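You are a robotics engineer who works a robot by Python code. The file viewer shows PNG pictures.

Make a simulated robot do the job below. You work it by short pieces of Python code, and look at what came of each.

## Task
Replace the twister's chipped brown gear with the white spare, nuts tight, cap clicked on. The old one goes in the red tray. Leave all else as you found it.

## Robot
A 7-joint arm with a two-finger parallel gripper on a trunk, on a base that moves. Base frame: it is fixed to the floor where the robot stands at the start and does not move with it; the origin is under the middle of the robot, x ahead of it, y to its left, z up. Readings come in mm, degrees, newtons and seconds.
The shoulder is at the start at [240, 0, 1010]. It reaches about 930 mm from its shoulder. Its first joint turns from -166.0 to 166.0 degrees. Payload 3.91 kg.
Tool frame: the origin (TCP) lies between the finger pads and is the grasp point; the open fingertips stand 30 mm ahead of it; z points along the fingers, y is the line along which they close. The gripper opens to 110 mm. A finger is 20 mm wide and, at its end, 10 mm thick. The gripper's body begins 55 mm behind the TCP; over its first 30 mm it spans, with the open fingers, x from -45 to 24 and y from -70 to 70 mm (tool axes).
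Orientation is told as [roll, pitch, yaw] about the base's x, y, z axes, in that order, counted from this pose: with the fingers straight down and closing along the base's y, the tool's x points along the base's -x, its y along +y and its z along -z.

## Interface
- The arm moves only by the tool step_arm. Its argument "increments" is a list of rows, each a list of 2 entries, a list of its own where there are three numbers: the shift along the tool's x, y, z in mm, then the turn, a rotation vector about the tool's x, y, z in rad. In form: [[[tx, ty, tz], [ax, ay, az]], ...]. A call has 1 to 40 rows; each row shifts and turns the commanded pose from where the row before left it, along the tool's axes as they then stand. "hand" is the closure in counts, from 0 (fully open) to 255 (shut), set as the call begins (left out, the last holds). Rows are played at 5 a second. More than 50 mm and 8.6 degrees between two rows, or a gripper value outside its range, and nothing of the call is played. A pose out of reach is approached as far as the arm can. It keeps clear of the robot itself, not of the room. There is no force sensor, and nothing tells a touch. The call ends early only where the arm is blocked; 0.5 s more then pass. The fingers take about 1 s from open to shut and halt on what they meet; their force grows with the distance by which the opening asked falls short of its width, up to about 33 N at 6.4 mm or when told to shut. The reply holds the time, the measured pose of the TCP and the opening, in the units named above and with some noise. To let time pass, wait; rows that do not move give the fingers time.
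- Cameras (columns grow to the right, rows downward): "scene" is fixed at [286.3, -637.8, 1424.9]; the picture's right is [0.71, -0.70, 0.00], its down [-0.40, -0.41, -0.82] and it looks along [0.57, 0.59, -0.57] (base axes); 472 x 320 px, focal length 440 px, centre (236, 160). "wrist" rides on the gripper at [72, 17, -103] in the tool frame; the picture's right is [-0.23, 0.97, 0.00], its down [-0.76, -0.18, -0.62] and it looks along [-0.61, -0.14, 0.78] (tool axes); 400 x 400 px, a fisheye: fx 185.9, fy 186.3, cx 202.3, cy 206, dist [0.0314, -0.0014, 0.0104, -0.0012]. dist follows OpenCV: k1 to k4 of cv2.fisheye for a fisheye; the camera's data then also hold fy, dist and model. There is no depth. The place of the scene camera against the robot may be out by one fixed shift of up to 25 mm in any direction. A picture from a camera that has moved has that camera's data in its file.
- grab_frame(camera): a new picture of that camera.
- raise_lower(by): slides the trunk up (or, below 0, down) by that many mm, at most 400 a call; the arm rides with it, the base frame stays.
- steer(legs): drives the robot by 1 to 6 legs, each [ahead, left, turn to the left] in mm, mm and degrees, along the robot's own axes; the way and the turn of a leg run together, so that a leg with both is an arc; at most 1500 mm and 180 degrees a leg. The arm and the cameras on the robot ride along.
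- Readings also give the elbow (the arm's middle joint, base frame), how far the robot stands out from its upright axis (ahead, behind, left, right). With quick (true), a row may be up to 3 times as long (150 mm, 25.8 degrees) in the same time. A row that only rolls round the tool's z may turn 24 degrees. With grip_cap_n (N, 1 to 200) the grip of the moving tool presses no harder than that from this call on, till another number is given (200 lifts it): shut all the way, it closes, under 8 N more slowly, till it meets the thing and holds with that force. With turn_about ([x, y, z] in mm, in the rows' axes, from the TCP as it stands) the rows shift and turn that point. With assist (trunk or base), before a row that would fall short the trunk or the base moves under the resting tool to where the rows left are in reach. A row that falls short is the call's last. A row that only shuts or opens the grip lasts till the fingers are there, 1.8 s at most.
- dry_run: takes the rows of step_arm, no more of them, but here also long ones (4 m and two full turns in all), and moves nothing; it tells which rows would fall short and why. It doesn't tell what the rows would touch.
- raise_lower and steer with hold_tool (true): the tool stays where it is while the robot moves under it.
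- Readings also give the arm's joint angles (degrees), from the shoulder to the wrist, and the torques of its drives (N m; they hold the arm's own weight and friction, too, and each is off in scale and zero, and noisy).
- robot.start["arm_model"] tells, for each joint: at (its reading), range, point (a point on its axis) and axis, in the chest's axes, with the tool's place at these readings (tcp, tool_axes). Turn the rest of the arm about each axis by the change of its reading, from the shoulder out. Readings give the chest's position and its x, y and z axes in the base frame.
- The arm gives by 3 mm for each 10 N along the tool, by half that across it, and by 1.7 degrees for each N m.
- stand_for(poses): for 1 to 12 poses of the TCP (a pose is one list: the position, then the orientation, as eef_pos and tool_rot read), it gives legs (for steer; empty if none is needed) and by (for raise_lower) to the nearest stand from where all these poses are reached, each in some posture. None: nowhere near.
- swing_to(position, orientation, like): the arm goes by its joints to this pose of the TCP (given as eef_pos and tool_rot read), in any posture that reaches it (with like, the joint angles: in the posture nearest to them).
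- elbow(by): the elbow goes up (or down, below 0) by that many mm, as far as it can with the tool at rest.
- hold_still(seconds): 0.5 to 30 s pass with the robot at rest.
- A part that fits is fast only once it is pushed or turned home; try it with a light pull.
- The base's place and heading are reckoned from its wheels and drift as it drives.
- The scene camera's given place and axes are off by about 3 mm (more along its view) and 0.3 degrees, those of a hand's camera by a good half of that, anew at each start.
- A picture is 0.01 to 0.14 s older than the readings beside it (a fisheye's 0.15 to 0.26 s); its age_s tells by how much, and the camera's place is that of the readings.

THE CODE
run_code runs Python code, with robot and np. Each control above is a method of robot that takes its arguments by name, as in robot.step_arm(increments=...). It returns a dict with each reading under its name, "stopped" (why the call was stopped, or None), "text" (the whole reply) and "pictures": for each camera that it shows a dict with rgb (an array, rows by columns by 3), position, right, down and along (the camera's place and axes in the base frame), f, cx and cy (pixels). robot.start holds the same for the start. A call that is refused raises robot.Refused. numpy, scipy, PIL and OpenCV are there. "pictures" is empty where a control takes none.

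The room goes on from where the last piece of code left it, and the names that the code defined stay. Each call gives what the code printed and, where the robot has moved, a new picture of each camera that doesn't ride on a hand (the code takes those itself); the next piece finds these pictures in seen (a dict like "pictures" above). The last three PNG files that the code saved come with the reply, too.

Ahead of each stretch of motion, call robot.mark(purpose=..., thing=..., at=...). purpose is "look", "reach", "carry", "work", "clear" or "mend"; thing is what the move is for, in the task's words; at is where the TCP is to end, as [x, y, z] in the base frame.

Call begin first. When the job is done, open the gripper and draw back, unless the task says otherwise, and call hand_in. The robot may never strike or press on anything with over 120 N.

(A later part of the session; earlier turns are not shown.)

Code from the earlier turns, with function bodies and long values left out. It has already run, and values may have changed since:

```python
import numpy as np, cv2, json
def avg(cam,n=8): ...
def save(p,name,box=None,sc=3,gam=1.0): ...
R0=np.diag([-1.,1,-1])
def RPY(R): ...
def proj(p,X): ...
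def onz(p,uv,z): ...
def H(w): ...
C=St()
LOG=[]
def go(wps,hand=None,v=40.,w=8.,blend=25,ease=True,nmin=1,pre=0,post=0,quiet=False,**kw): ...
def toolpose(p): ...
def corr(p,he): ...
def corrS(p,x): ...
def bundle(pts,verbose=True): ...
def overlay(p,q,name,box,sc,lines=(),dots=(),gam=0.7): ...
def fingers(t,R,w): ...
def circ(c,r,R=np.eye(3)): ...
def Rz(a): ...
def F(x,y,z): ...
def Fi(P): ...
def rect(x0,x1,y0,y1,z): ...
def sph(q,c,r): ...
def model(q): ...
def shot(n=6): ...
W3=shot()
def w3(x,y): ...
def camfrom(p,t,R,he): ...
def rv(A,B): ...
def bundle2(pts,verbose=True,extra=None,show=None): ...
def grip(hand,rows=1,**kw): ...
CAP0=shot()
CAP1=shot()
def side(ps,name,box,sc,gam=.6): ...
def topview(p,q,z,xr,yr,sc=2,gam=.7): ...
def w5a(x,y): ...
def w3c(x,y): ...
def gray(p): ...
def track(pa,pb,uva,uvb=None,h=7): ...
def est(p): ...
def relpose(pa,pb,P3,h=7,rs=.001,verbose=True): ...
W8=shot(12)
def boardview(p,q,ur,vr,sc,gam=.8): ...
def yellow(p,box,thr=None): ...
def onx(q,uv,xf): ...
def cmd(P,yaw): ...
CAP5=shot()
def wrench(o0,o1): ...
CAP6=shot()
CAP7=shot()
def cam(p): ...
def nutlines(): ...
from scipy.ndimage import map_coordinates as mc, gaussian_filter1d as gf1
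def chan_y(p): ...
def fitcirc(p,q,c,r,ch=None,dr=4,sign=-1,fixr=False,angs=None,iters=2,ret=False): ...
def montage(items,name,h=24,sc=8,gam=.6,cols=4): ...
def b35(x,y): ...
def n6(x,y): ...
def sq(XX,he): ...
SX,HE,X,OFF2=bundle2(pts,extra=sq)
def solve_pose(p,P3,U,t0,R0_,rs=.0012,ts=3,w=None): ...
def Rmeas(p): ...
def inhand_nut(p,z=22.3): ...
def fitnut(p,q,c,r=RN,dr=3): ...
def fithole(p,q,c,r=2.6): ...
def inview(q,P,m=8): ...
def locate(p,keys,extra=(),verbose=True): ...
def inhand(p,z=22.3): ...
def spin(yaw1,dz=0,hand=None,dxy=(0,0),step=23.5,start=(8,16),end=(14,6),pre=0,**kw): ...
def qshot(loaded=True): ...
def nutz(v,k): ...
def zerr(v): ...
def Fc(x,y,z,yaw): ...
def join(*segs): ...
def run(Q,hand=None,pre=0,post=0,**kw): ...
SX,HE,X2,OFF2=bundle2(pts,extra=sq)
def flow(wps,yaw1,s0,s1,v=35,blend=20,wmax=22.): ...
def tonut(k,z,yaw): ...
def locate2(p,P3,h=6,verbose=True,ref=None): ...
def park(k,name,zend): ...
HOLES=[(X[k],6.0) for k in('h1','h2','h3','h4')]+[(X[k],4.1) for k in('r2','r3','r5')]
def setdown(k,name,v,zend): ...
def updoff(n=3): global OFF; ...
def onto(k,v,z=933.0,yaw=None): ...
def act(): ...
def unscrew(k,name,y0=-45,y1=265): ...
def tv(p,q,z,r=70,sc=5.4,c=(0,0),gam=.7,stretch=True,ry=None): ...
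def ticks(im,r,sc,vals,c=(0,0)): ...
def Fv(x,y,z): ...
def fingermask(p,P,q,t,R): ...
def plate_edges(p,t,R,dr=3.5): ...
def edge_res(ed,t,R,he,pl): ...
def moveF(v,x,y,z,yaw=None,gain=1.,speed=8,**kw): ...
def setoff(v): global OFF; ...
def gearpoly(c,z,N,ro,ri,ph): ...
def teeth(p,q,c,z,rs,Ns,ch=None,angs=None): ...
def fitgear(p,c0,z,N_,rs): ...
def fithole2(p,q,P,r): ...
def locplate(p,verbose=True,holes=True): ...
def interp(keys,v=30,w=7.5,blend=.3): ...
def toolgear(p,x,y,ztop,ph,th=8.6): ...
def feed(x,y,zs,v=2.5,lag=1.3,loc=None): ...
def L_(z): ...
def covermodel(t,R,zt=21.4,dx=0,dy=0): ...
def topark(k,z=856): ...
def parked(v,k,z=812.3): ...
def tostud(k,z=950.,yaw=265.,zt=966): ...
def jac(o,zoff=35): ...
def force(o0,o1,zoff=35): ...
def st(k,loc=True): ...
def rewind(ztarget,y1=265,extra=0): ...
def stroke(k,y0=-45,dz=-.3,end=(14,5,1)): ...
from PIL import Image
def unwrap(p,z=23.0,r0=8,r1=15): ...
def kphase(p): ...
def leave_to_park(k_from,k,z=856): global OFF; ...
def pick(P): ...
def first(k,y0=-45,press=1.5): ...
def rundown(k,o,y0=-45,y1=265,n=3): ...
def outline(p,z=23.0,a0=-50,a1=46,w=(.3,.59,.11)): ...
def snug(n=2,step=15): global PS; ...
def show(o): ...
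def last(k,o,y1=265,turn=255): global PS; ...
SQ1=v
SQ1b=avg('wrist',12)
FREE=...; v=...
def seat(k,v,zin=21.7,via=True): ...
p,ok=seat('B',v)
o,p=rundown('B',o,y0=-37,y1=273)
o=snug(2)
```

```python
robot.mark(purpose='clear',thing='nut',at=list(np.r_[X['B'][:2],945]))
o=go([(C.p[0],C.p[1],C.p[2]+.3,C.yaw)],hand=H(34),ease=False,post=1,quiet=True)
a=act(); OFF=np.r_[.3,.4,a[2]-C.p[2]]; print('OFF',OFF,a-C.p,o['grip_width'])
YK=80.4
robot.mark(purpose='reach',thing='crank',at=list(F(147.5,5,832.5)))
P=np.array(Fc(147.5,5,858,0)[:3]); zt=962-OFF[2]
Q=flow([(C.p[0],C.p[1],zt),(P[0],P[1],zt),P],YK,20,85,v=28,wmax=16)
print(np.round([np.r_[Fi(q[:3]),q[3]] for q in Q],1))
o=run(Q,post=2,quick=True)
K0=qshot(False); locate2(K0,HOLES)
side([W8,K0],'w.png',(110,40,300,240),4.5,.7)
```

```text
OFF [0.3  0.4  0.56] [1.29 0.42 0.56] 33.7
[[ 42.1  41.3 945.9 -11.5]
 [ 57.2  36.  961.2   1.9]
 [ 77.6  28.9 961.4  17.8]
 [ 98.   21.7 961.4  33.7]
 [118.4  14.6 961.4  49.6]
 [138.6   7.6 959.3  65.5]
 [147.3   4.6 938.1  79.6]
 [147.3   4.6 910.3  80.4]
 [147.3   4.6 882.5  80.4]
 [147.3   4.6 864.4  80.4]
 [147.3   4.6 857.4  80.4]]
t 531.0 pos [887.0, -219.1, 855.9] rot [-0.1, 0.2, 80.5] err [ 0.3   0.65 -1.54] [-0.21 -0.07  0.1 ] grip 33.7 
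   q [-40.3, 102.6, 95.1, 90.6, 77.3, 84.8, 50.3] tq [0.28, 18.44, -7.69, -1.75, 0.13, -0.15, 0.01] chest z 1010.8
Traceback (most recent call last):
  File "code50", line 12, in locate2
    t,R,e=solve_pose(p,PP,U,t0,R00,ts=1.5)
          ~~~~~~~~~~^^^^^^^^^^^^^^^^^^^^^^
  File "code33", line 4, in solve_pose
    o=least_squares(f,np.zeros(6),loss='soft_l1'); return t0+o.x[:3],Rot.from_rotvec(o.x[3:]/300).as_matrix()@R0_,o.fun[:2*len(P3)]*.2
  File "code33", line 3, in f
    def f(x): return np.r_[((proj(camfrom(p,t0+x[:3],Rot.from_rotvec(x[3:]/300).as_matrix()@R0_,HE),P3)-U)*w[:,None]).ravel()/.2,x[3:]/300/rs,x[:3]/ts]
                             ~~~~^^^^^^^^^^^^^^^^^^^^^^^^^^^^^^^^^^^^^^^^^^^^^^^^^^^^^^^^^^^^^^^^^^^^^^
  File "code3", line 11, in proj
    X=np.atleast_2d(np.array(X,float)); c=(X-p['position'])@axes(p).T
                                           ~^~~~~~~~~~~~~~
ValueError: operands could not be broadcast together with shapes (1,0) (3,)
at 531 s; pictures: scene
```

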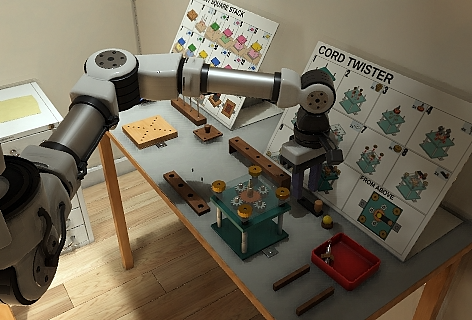

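```python
K0['bt']=(K0['t']+K0['read'])/2; K0['bR']=Rmeas(K0); K0['q']=camfrom(K0,K0['bt'],K0['bR'],HE)
print(Fi(K0['bt']),Fi(K0['t']),Fi(K0['read']), Fi(toolpose(W8)[0]),RPY(toolpose(W8)[1]))
K0b=avg('wrist',16)
side([W8,K0b],'w.png',(110,20,300,240),4.5,.6)
side([CAP0,CAP1,W3],'w2.png',(130,40,280,240),4,.6)
for n,s in (('CAP0',CAP0),('CAP1',CAP1),('W3',W3)): print(n,Fi(toolpose(s)[0]),RPY(toolpose(s)[1]))
```

```text
[147.88   5.66 856.78] [148.3    6.07 857.67] [147.46   5.25 855.9 ] [149.84   6.08 839.48] [-0.04  0.11 80.39]
CAP0 [  0.61   0.95 950.3 ] [-0.03  0.01 80.42]
CAP1 [  1.3    0.19 982.17] [ 0.02 -0.06 80.41]
W3 [  0.6    0.98 950.12] [-0.02 -0.01 80.41]
at 531 s; pictures: w.png, w2.png
```

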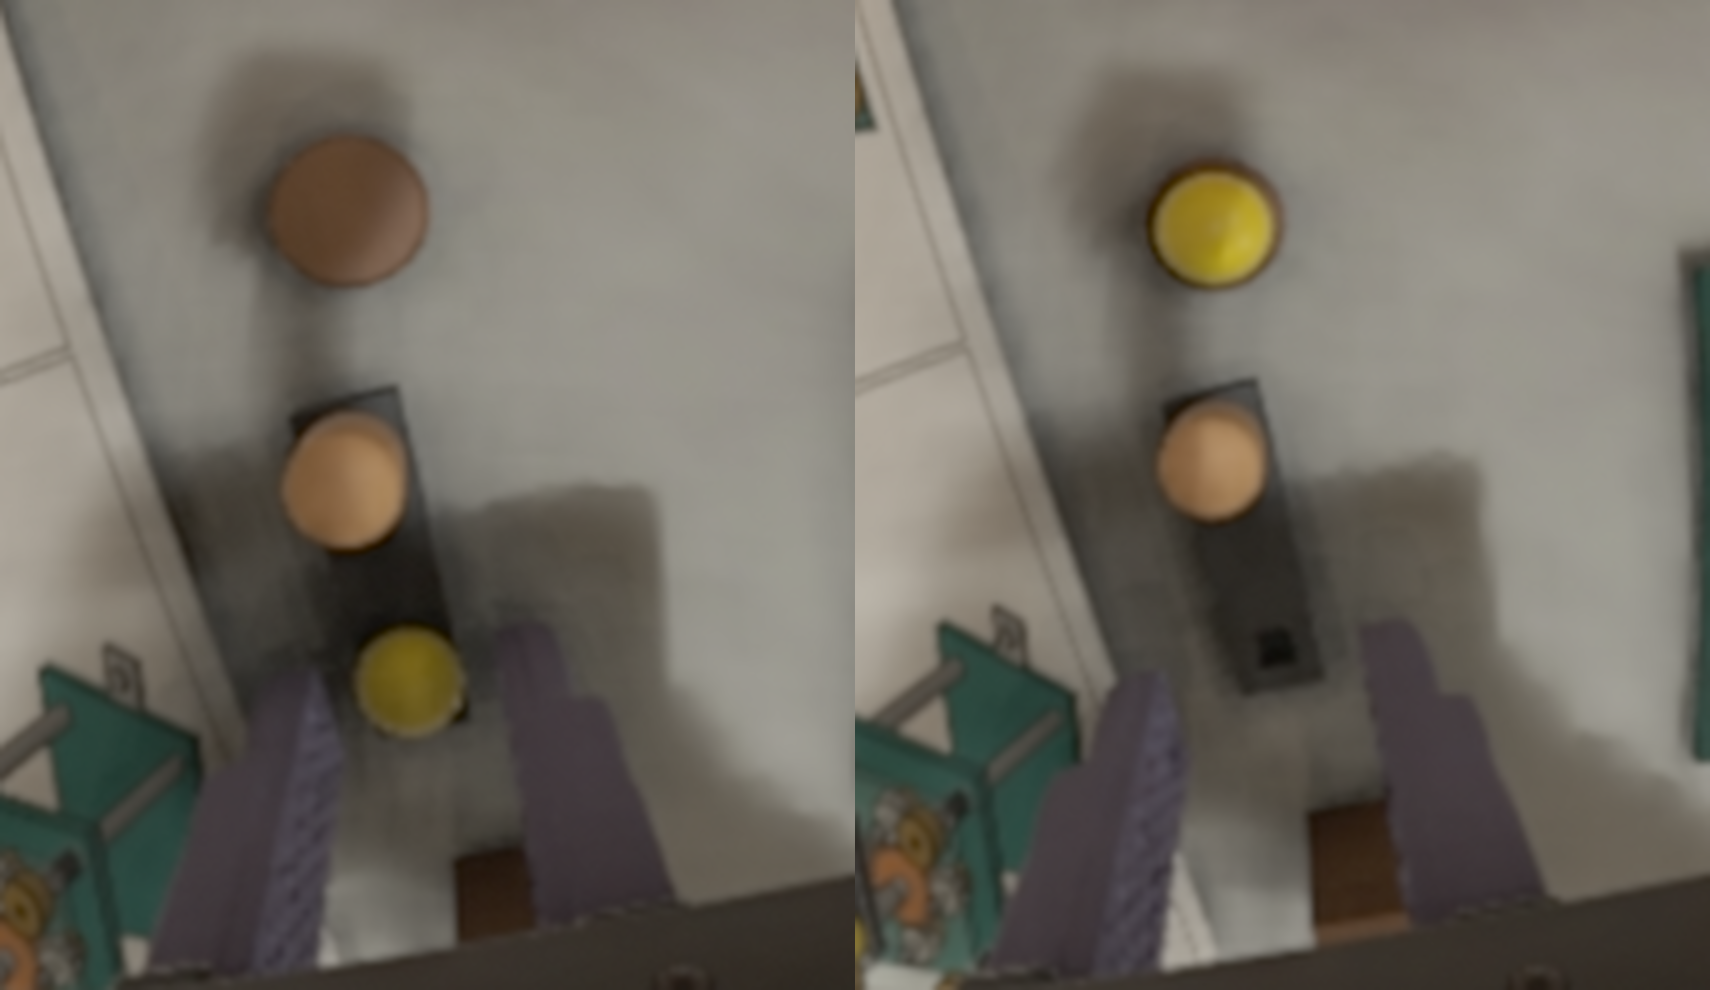

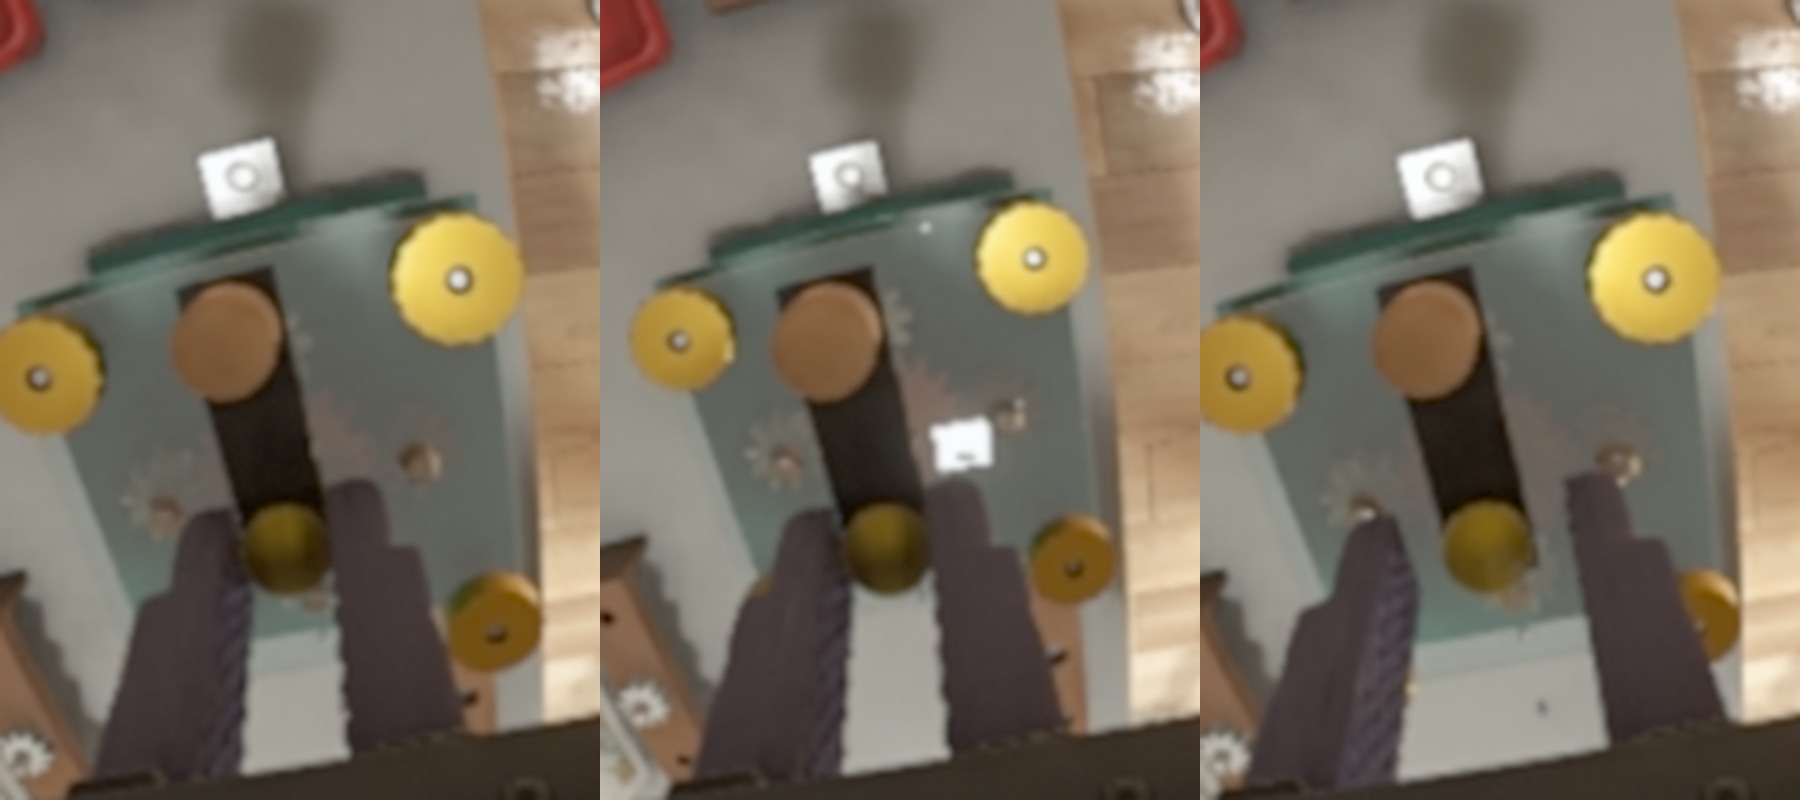

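```python
def grid(im,c,r,ry,sc,step=5):
    im=im.copy()
    return im
ims=[]
for z in (808.5,):
    ims.append(tv(K0b,K0['q'],z,r=40,sc=12,c=(147.5,-18),ry=40,gam=.5))
Image.fromarray(np.hstack(ims)).save('w.png')
ims=[tv(SQ1b,SQ1['q'],z,r=12,sc=25,c=(0,0),gam=1,stretch=False) for z in (914,922,930)]
for im in ims:
    cv2.drawMarker(im,(300,300),(255,0,0),cv2.MARKER_CROSS,20,1)
Image.fromarray(np.hstack(ims)).save('w2.png')
```

```text
at 531 s; pictures: w.png, w2.png
```

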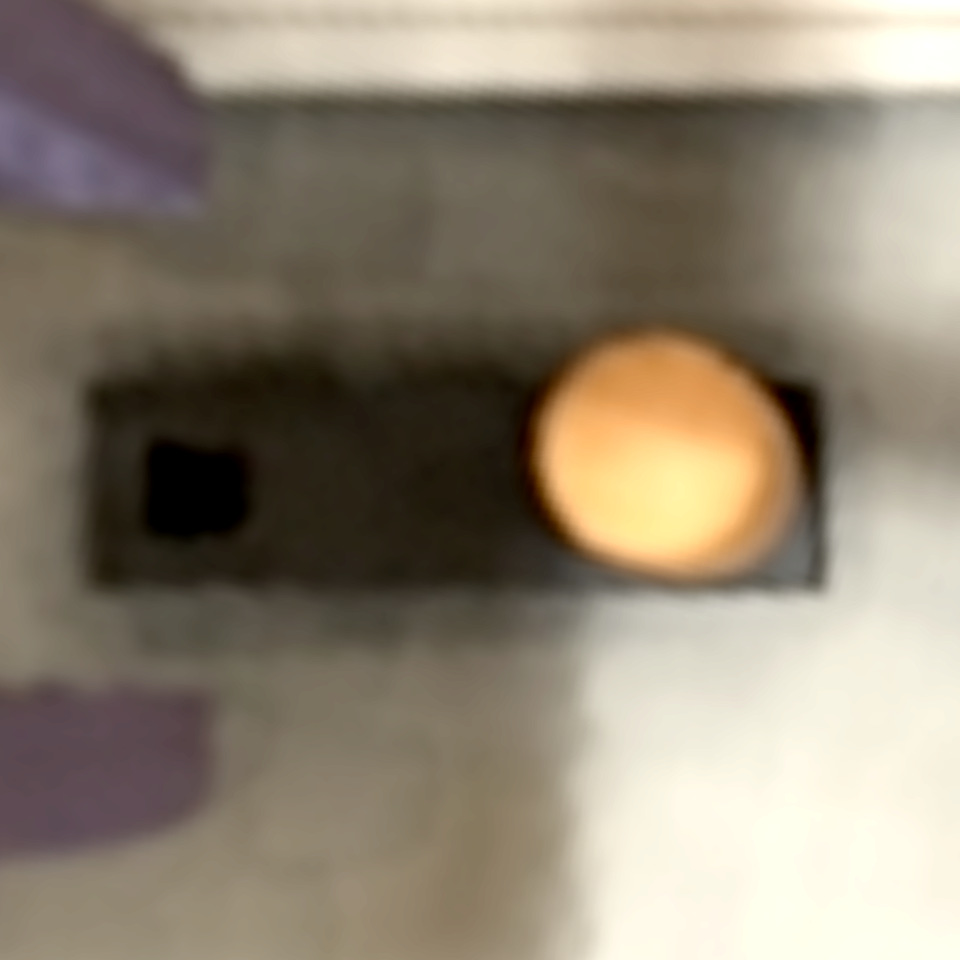

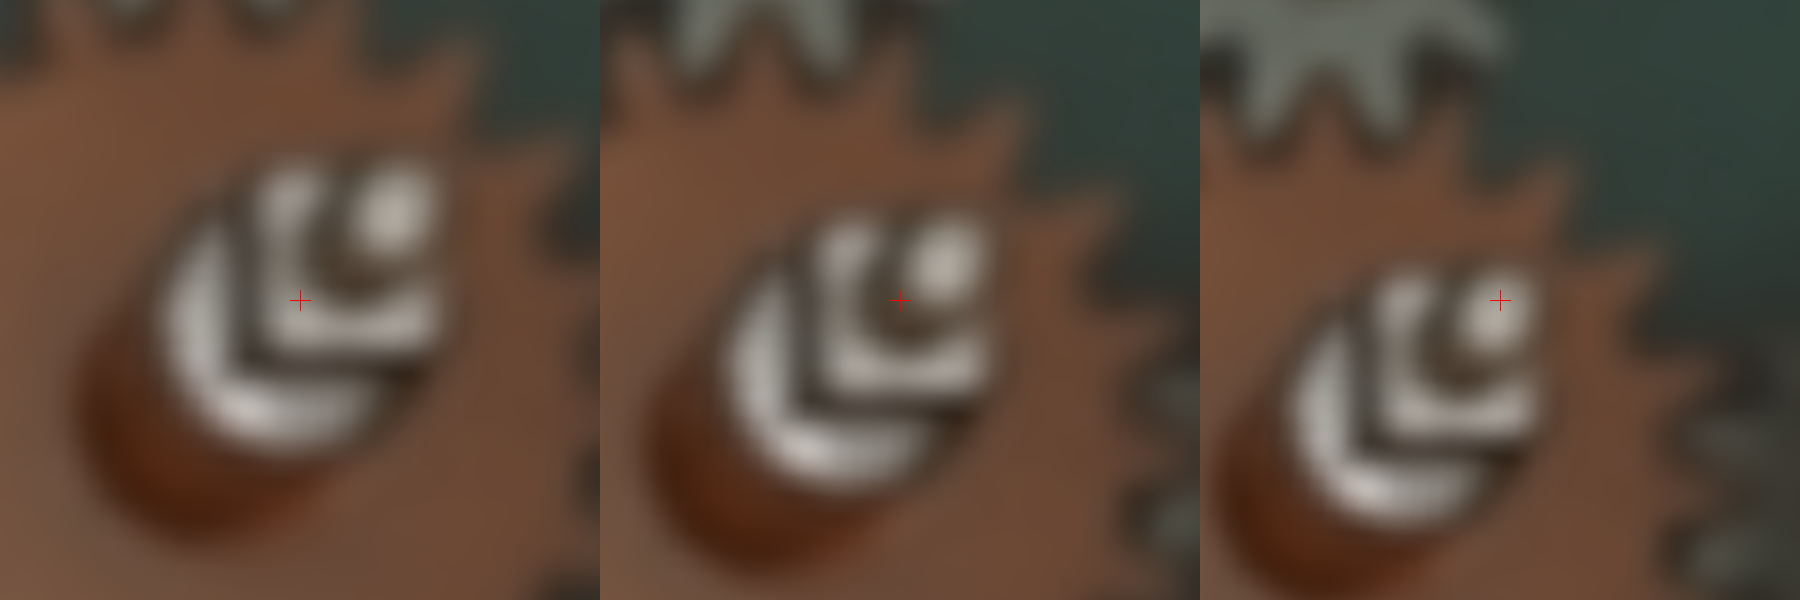

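```python
OFF=np.array([.55,.7,-.3])
o=go([Fc(146.9,5.6,832.6,80.2)],v=10,post=1)
o=grip(255,rows=2)
K1=qshot(); K1b=avg('wrist',12)
save(K1b,'w.png',(130,50,280,230),6,.5)
```

```text
t 532.4 pos [888.1, -219.3, 832.3] rot [-0.1, 0.2, 80.4] err [ 2.14  0.06 -0.6 ] [-0.21 -0.06  0.2 ] grip 33.7 
   q [-40.4, 100.9, 96.8, 91.3, 79.1, 82.9, 49.9] tq [0.0, 19.11, -8.06, -1.23, 0.08, -0.12, -0.1] chest z 1010.8
t 533.5 pos [888.1, -219.3, 832.3] rot [-0.1, 0.2, 80.4] err [ 2.14  0.06 -0.6 ] [-0.21 -0.06  0.2 ] grip 17.5 
   q [-40.4, 100.8, 96.8, 91.3, 79.1, 82.9, 49.9] tq [0.37, 19.44, -7.79, -1.34, 0.07, -0.08, -0.09] chest z 1010.8
at 534 s; pictures: scene, w.png
```

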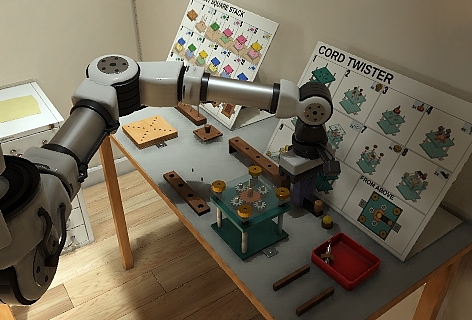

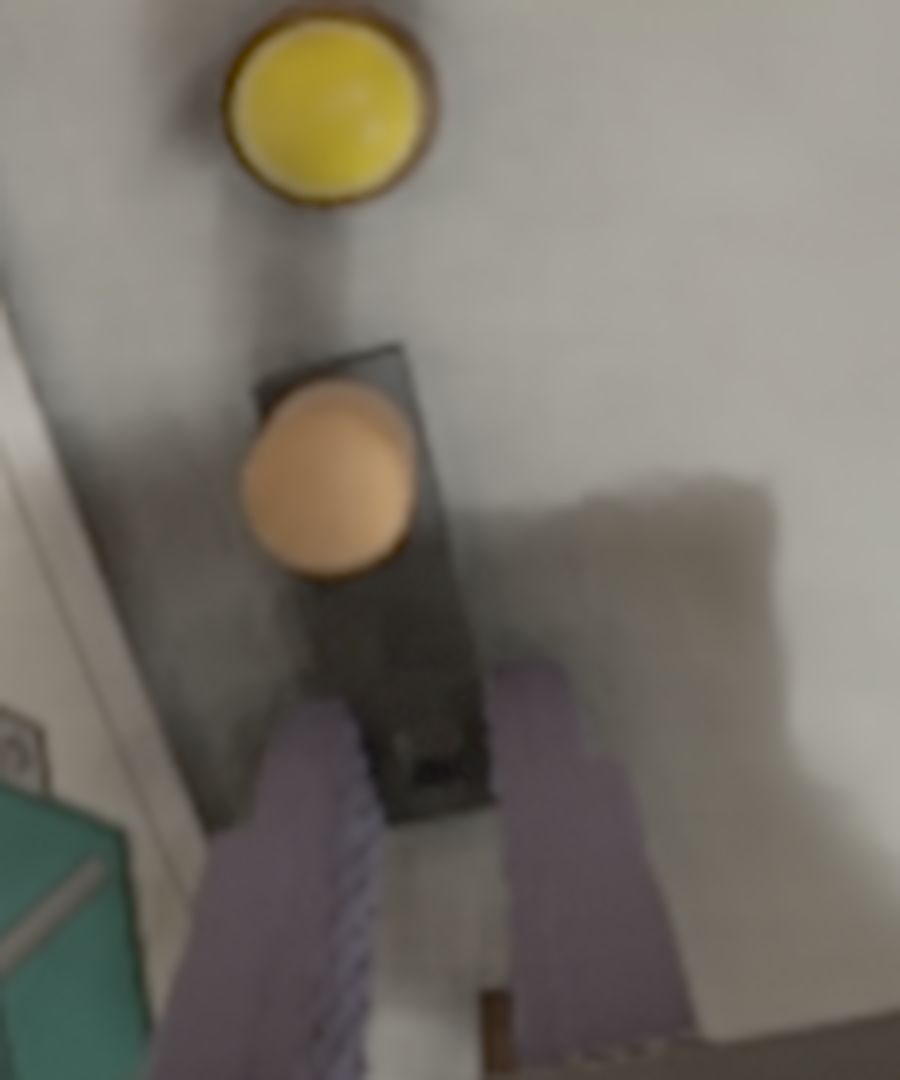

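```python
robot.mark(purpose='carry',thing='crank',at=list(F(0,0,945)))
OFF=np.array([.8,.5,-.5])
o=go([(C.p[0],C.p[1],980,80.2),Fc(0,0,979,80.2),Fc(0,0,966,80.2)],v=32,blend=25,post=2)
K2=qshot(); locate(K2,'ABCD'); print(Fi(K2['bt'])); FREE=LOG[-1][2]; K2b=avg('wrist',16)
side([K1b,K2b],'w.png',(130,50,280,230),5.5,.5)
```

```text
t 536.2 pos [740.1, -199.0, 970.2] rot [-0.1, 0.2, 80.4] err [0.08 0.53 3.7 ] [-0.21 -0.06  0.2 ] grip 17.5 
   q [-59.0, 109.9, 75.8, 116.8, 65.9, 92.8, 38.5] tq [0.5, 14.13, -7.06, -3.13, 0.05, -0.12, -0.05] chest z 1010.4
located [ 740.3  -198.46  968.65] [-0.11  0.15 80.35] -cmd [0.28 1.07 2.15] ['A', 'C', 'D'] [2.99 3.   2.95] res [ 0.04 -0.09 -0.04  0.07  0.01  0.01]
[ -0.61   0.47 968.65]
at 536 s; pictures: scene, w.png
```

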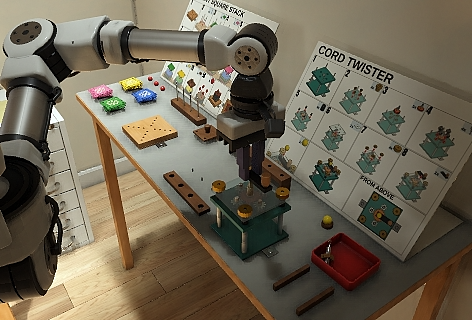

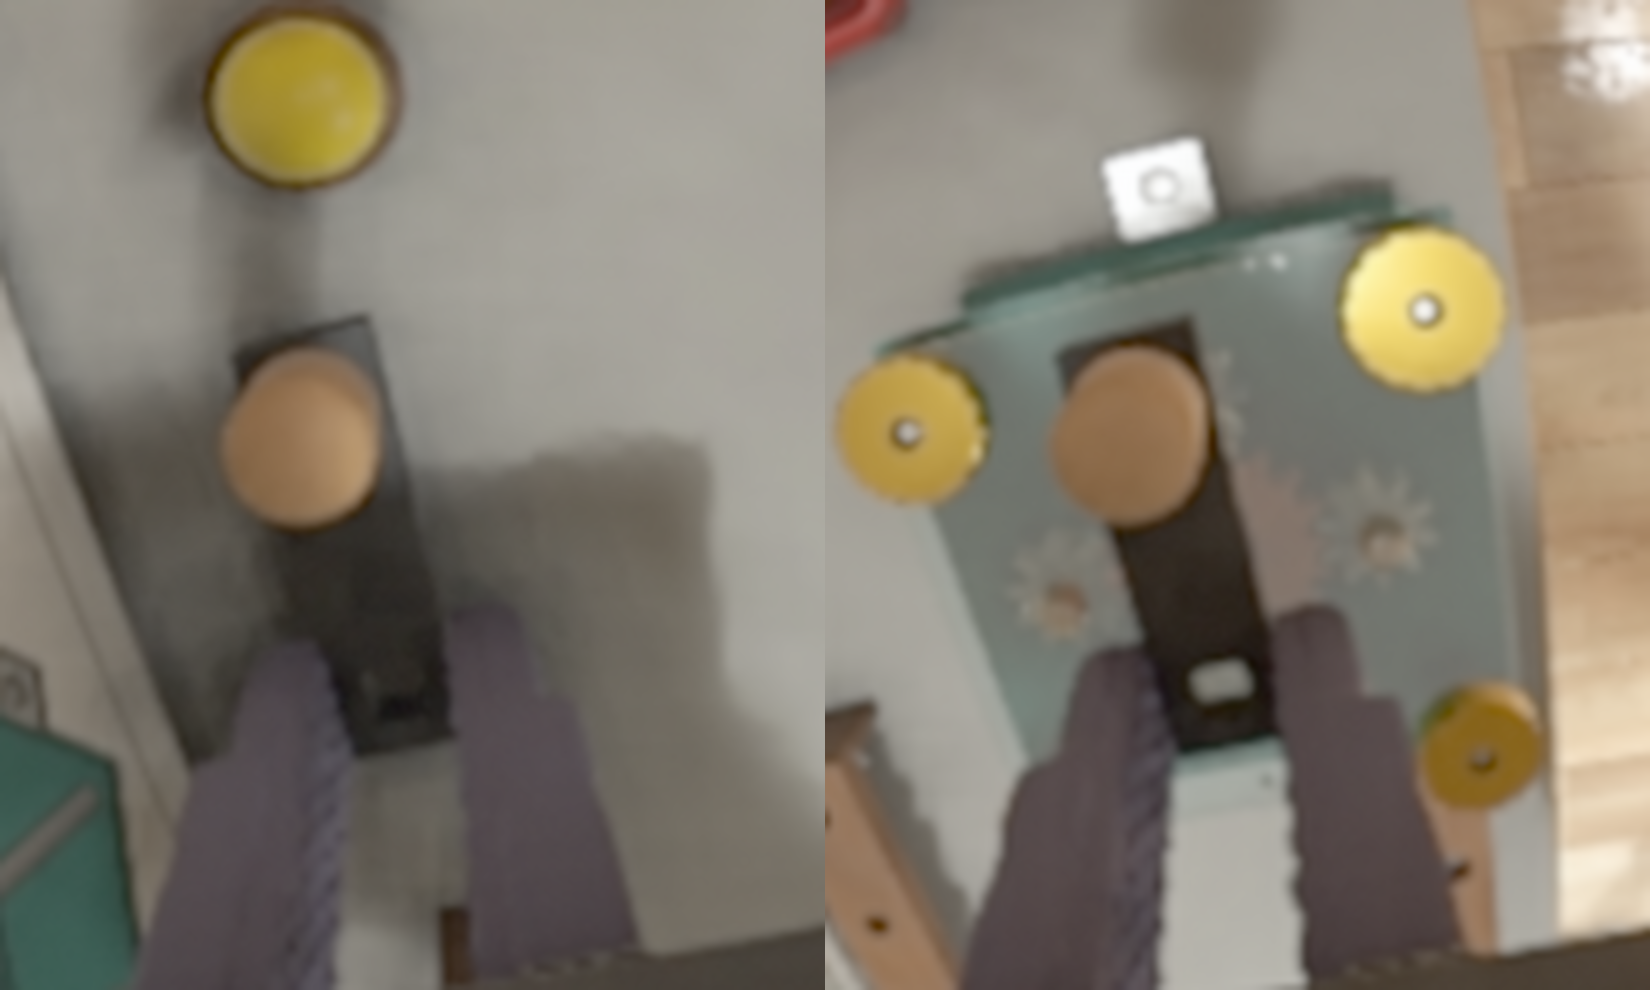

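```python
qT=camfrom(K2b,np.zeros(3),R0,HE)
def tsample(p,xs,ys,z,ch=(.3,.59,.11)):
    XX,YY=np.meshgrid(xs,ys,indexing='ij'); P=np.c_[XX.ravel(),YY.ravel(),np.full(XX.size,z)]@R0.T
    uv=proj(qT,P)-.5; g=np.asarray(p['rgb'],np.float32)@np.array(ch)
    return mc(g,[uv[:,1],uv[:,0]],order=3,mode='nearest').reshape(XX.shape)
def edge(s,prof,sign):
    d=gf1(prof,6,order=1,mode='nearest')*sign; k=d.argmax(); w=np.clip(d-.5*d[k],0,None); m=np.abs(s-s[k])<1.2
    return (s*w*m).sum()/(w*m).sum()
for z in (23,24,25):
    xs=np.arange(-14,10,.03); pr=tsample(K2b,xs,np.arange(-2,2.1,.5),z).mean(1)
    e_end=edge(xs[xs<-6],pr[xs<-6],-1); e_far=edge(xs[(xs>-4)&(xs<2)],pr[(xs>-4)&(xs<2)],1); e_near=edge(xs[xs>1],pr[xs>1],-1)
    ys=np.arange(-8,8,.03); pr=tsample(K2b,np.arange(1.2,2.6,.3),ys,z).mean(0); y0=edge(ys[ys<0],pr[ys<0],1); y1=edge(ys[ys>0],pr[ys>0],-1)
    out=[]
    for x in (18,24,30,48,50):
        ys=np.arange(-13,13,.03); pr=tsample(K2b,np.arange(x-1,x+1.1,.5),ys,z).mean(0); out.append((round(edge(ys[ys<-6],pr[ys<-6],-1),2),round(edge(ys[ys>6],pr[ys>6],1),2)))
    xs=np.arange(47,58,.03); e_k=edge(xs,tsample(K2b,xs,np.arange(3,7.1,1),z).mean(1),1)
    print(z,'end',round(e_end,2),'win',round(e_far,2),round(e_near,2),'y',round(y0,2),round(y1,2),np.array(out).tolist(),'far end',round(e_k,2))
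im=tsample(K2b,np.arange(58,-16,-1/13),np.arange(-20,20,1/13),24.); Image.fromarray((255*(im.clip(0,255)/220)**.6).clip(0,255).astype(np.uint8)).save('w.png')
print(Fi(K1['t']),Fi(K1['read']))
```

```text
23 end -7.47 win 1.25 6.36 y -2.6 4.69 [[-8.19, 9.08], [-8.11, 9.23], [-8.54, 8.91], [-8.71, 8.93], [-8.39, 8.99]] far end 53.52
24 end -8.08 win 0.85 5.86 y -2.83 4.63 [[-8.37, 9.0], [-8.32, 9.17], [-8.77, 8.86], [-8.89, 8.86], [-8.58, 8.93]] far end 53.39
25 end -8.7 win 0.32 5.36 y -3.04 4.53 [[-8.53, 8.94], [-8.53, 9.11], [-9.01, 8.81], [-9.07, 8.79], [-8.77, 8.87]] far end 53.25
[147.58   6.14 833.39] [148.58   5.24 832.3 ]
at 536 s; pictures: w.png
```

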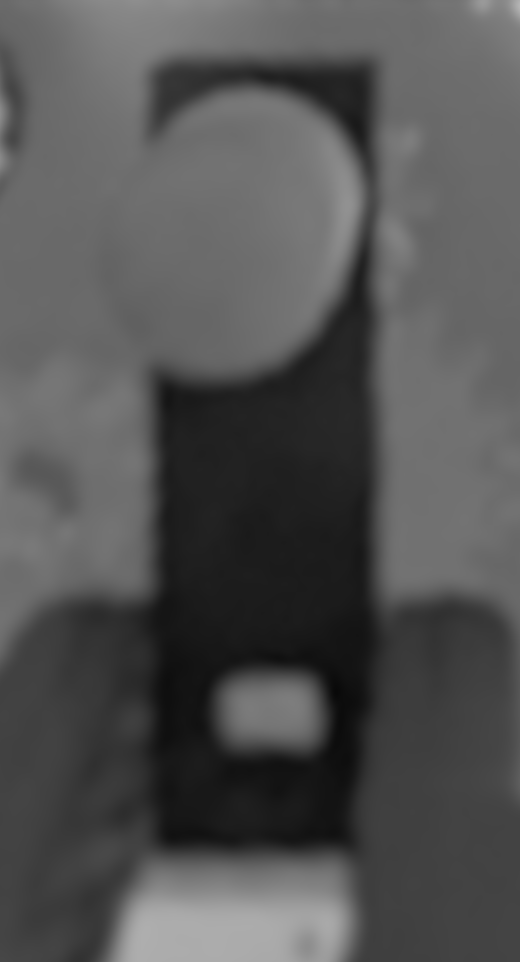

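```python
OFF=np.array([.5,.7,1.8])
def kst(name=None):
    p=qshot(); o=LOG[-1][2]; locate(p,'ABCD',verbose=False)
    print('t',o['time_s'],'tcp',Fi(p['bt']),'read',Fi((p['t']+p['read'])/2),'cmd+OFF',Fi(C.p+OFF),'rpy',o['tool_rot'],'F',force(FREE,o,28)[0],'j7',o['joint torques'][6],'grip',o['grip_width'],o['stopped'])
    return p
o=go([Fc(.2,1.0,955.8,80.3)],v=5,post=2,quiet=True)
K3=kst(); K3b=avg('wrist',16)
side([K2b,K3b],'w.png',(172,145,232,205),13,.6)
```

```text
t 537.7 tcp [  1.13   1.54 954.24] read [  1.12   1.73 954.52] cmd+OFF [  0.2   1.  955.8] rpy [-0.1, 0.2, 80.4] F [ 0.33 -0.29 -0.01] j7 -0.07 grip 17.5 None
at 538 s; pictures: scene, w.png
```

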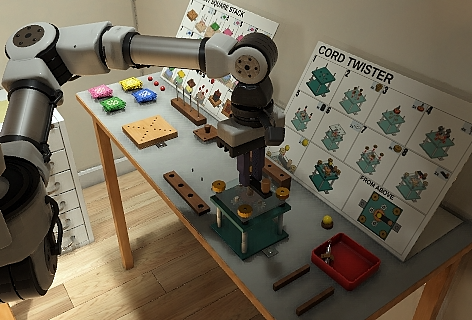

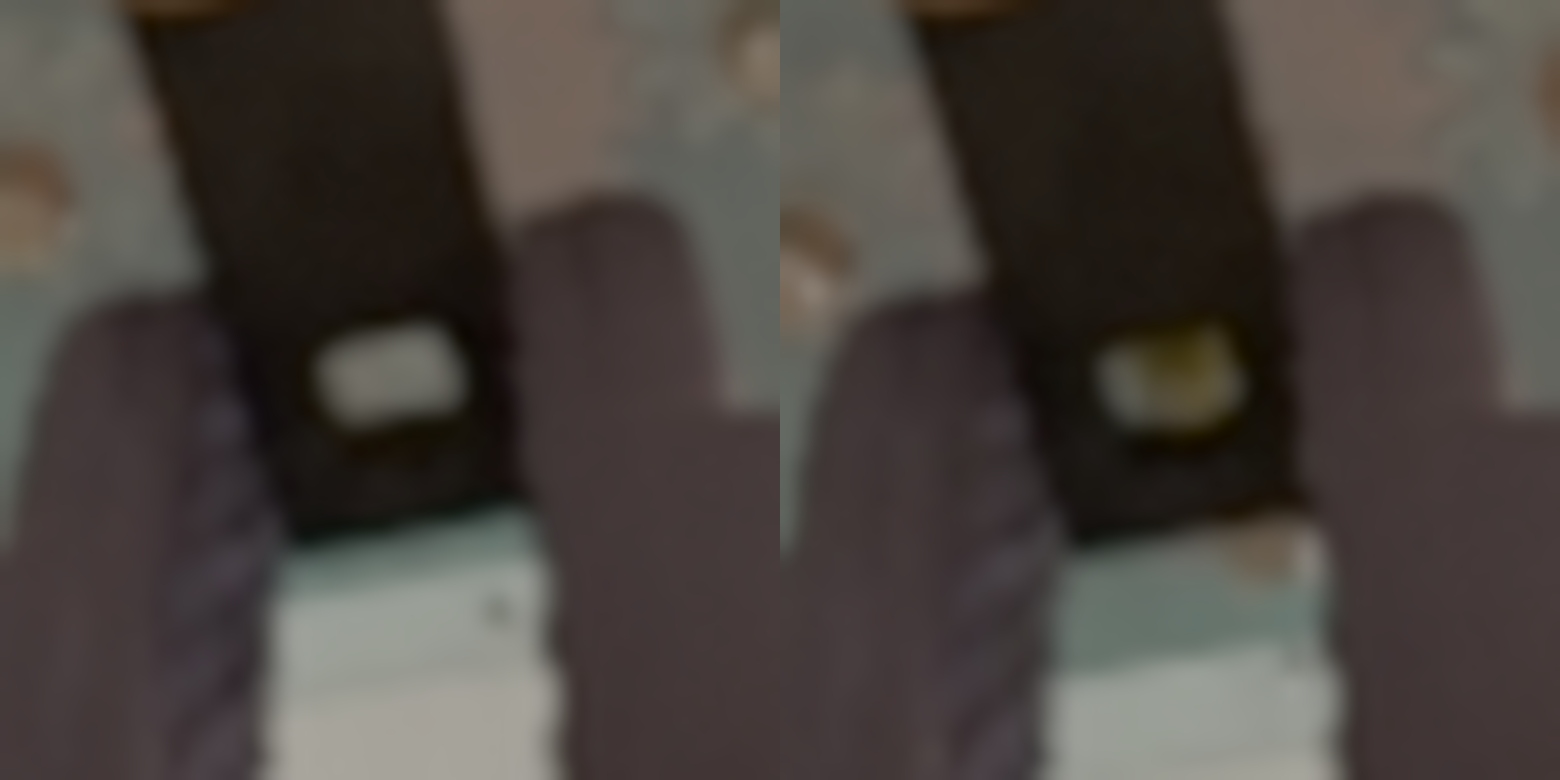

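```python
OFF=np.array([1.2,1.0,.5])
o=go([Fc(.2,1.0,954.2,80.3),Fc(.2,1.0,950.8,80.3)],v=1.3,blend=0,ease=False,post=2,quiet=True)
K4=kst(); K4b=avg('wrist',16)
side([K3b,K4b],'w.png',(172,145,232,205),13,.6)
```

```text
t 539.0 tcp [ -0.31   1.02 950.68] read [ -0.34   1.16 950.86] cmd+OFF [  0.2   1.  950.8] rpy [-0.1, 0.2, 80.4] F [ 0.21 -0.17  0.45] j7 -0.06 grip 17.5 None
at 539 s; pictures: scene, w.png
```

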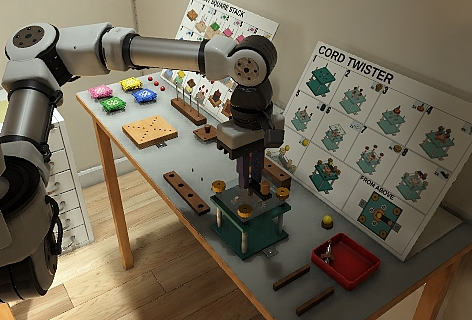

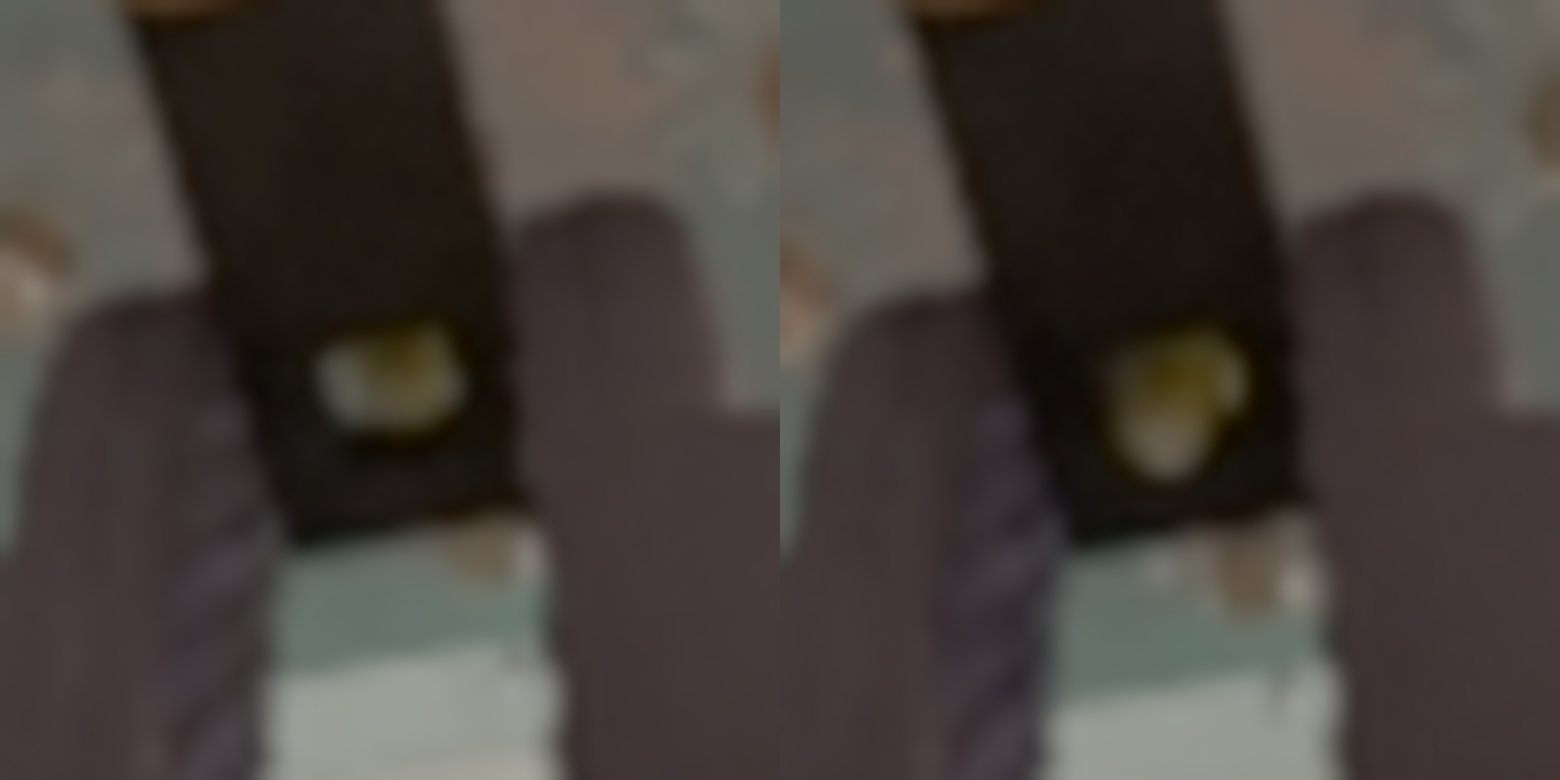

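```python
o=go([Fc(.35,1.0,945.3,80.3)],v=1.8,blend=0,ease=False,post=2,quiet=True)
K5=kst(); K5b=avg('wrist',16)
side([K4b,K5b,W3],'w.png',(140,90,250,210),5.5,.6)
```

```text
t 540.3 tcp [  0.57   1.32 946.33] read [  0.93   0.89 946.57] cmd+OFF [  0.35   1.   945.3 ] rpy [-0.1, 0.2, 80.5] F [0.47 0.45 4.22] j7 -0.1 grip 17.5 None
at 540 s; pictures: scene, w.png
```

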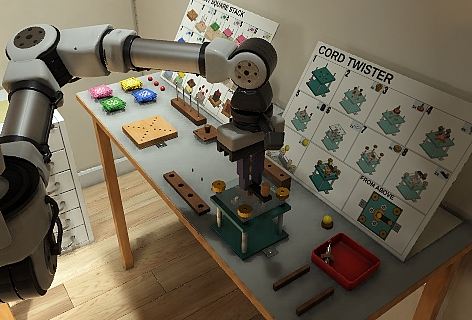

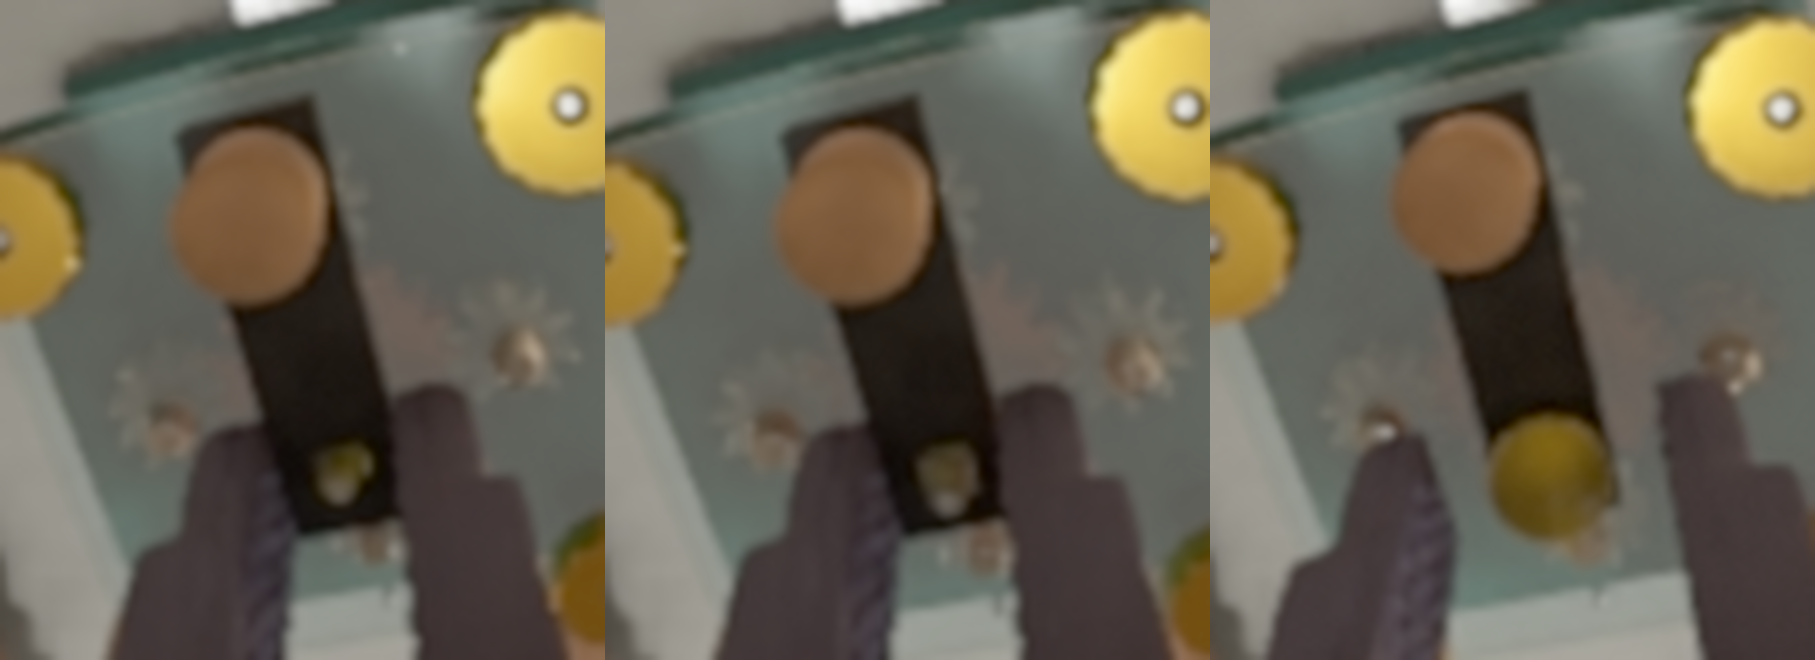

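```python
K1['bt']=(K1['t']+K1['read'])/2; K1['q']=camfrom(K1,K1['bt'],Rmeas(K1),HE)
for pb,pk,box in ((K0b,K0,(165,45,215,95)),(K1b,K1,(160,42,210,92))):
    uv,a,b=yellow(pb,box); P=onz(pk['q'],uv,817.2); print(uv,a,b,P,Fi(P), np.linalg.norm(P-pk['q']['position'])*(a+b)/2/186)
CAPP=onz(K0['q'],yellow(K0b,(165,45,215,95))[0],817.2)/2+onz(K1['q'],yellow(K1b,(160,42,210,92))[0],817.2)/2
robot.mark(purpose='clear',thing='crank',at=list(F(0,0,980)))
o=go([(C.p[0],C.p[1],C.p[2]+.8,C.yaw)],hand=H(32),ease=False,post=2,quiet=True)
K6=kst(); K6b=avg('wrist',12)
robot.mark(purpose='reach',thing='cap',at=list(np.r_[CAPP[:2],843.2]))
OFF=np.array([1.1,.9,.3])
o=go([(C.p[0],C.p[1],984,80.3),cmd(np.r_[CAPP[:2],984],80.3),cmd(np.r_[CAPP[:2],864],80.3)],v=32,blend=22,post=2)
K7=qshot(False); K7['bt']=(K7['t']+K7['read'])/2; K7['q']=camfrom(K7,K7['bt'],Rmeas(K7),HE); K7b=avg('wrist',12)
side([K6b,W3,K7b],'w.png',(140,90,250,210),5.5,.6)
```

```text
[189.96  70.44] 26.794754028320312 27.87660789489746 [ 864.64 -295.03  817.2 ] [138.43 -73.39 817.2 ] 21.036141184886482
[184.69  67.94] 31.730087280273438 32.67185592651367 [ 865.92 -296.09  817.2 ] [139.87 -74.22 817.2 ] 20.684721488492826
t 541.5 tcp [  0.48   1.26 945.42] read [  0.95   1.02 945.99] cmd+OFF [  0.35   1.   946.1 ] rpy [-0.1, 0.2, 80.4] F [ 0.28 -0.15  0.86] j7 -0.06 grip 32.0 None
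t 544.2 pos [867.2, -295.5, 864.1] rot [-0.1, 0.1, 80.4] err [3.02 0.96 0.4 ] [-0.12 -0.08  0.1 ] grip 32.0 
   q [-33.5, 102.4, 93.3, 92.8, 77.8, 86.0, 40.9] tq [0.91, 17.94, -7.41, -1.73, 0.12, -0.19, -0.15] chest z 1010.4
at 544 s; pictures: scene, w.png
```

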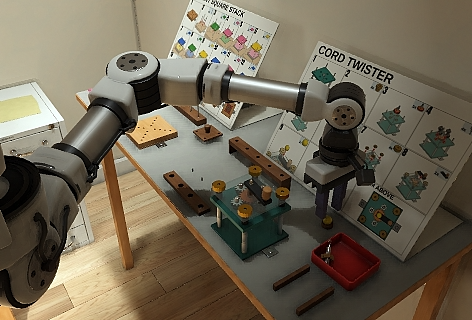

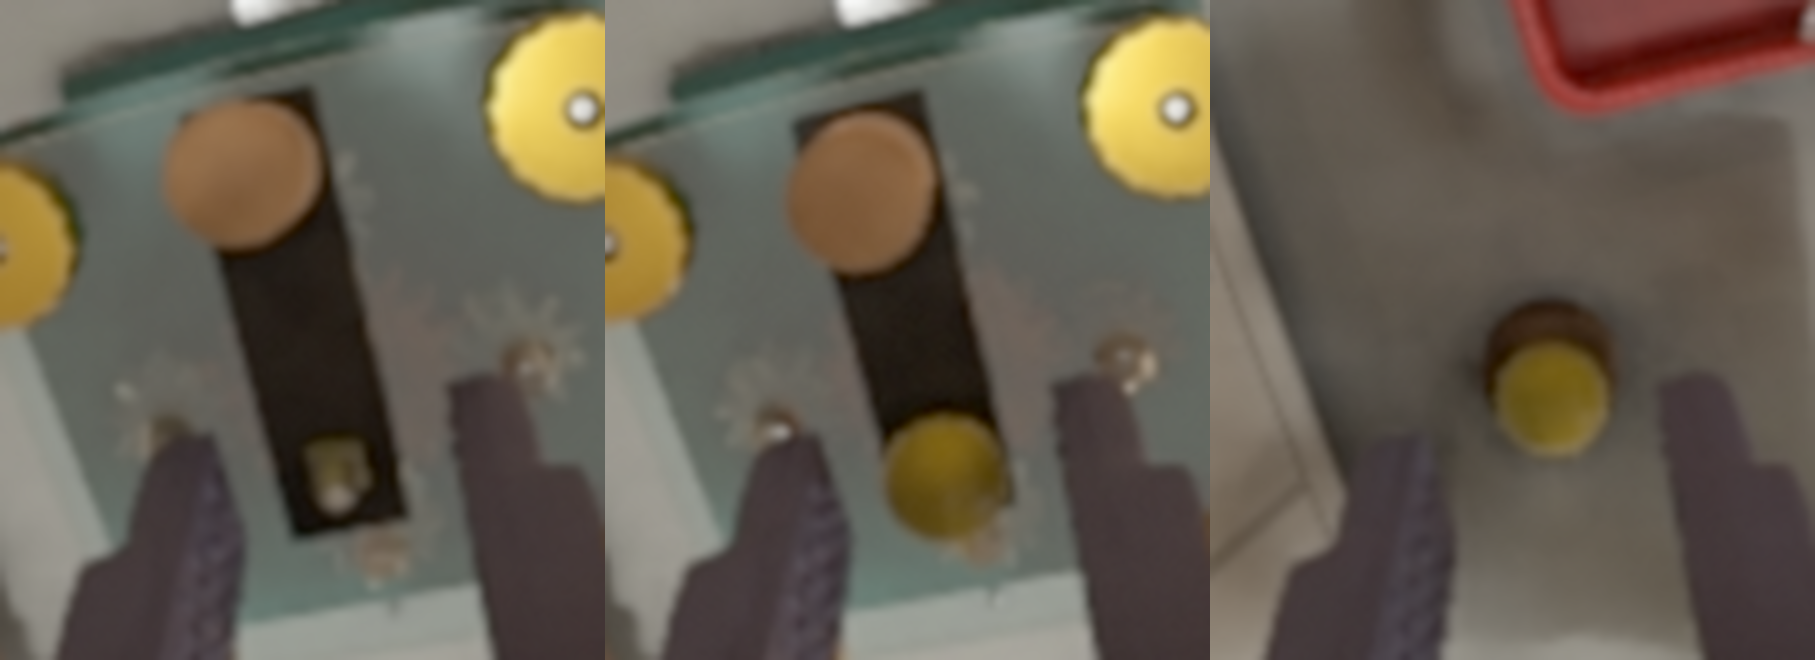

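```python
uv,a,b=yellow(K7b,(185,145,220,180)); P=onz(K7['q'],uv,817.2); print(uv,a,b,P,K7['bt'],K7['t'],K7['read'],C.p, np.linalg.norm(P-K7['q']['position'])*(a+b)/2/186)
for n in ('CAP0','CAP1','CAP5','CAP6','CAP7'):
    s=globals()[n]; t,R=toolpose(s)
    try:
        u=yellow(s,(183,152,222,196)); print(n,t,u)
    except Exception as e: print(n,t,e)
side([CAP5,CAP6,CAP7,K7b],'w.png',(172,135,232,200),7.5,.6)
```

```text
[202.44 161.81] 21.48578643798828 22.10820960998535 [ 865.52 -298.04  817.2 ] [ 866.94 -295.25  864.06] [ 866.69 -295.    864.02] [ 867.2 -295.5  864.1] [ 864.18 -296.46  863.7 ] 19.374925415939636
CAP0 [ 741.58 -198.2   950.3 ] (array([201.67, 177.23]), 21.705787658691406, 24.64826774597168)
CAP1 [ 742.13 -199.07  982.17] (array([201.73, 176.66]), 21.293609619140625, 23.88247299194336)
CAP5 [ 867.04 -295.54  844.28] (array([201.84, 169.54]), 20.93673324584961, 32.73961639404297)
CAP6 [ 866.96 -295.73  844.29] (array([201.85, 170.58]), 20.712162017822266, 31.26377296447754)
CAP7 [ 866.94 -295.64  844.28] (array([202.14, 173.51]), 22.575740814208984, 23.664438247680664)
at 544 s; pictures: w.png
```

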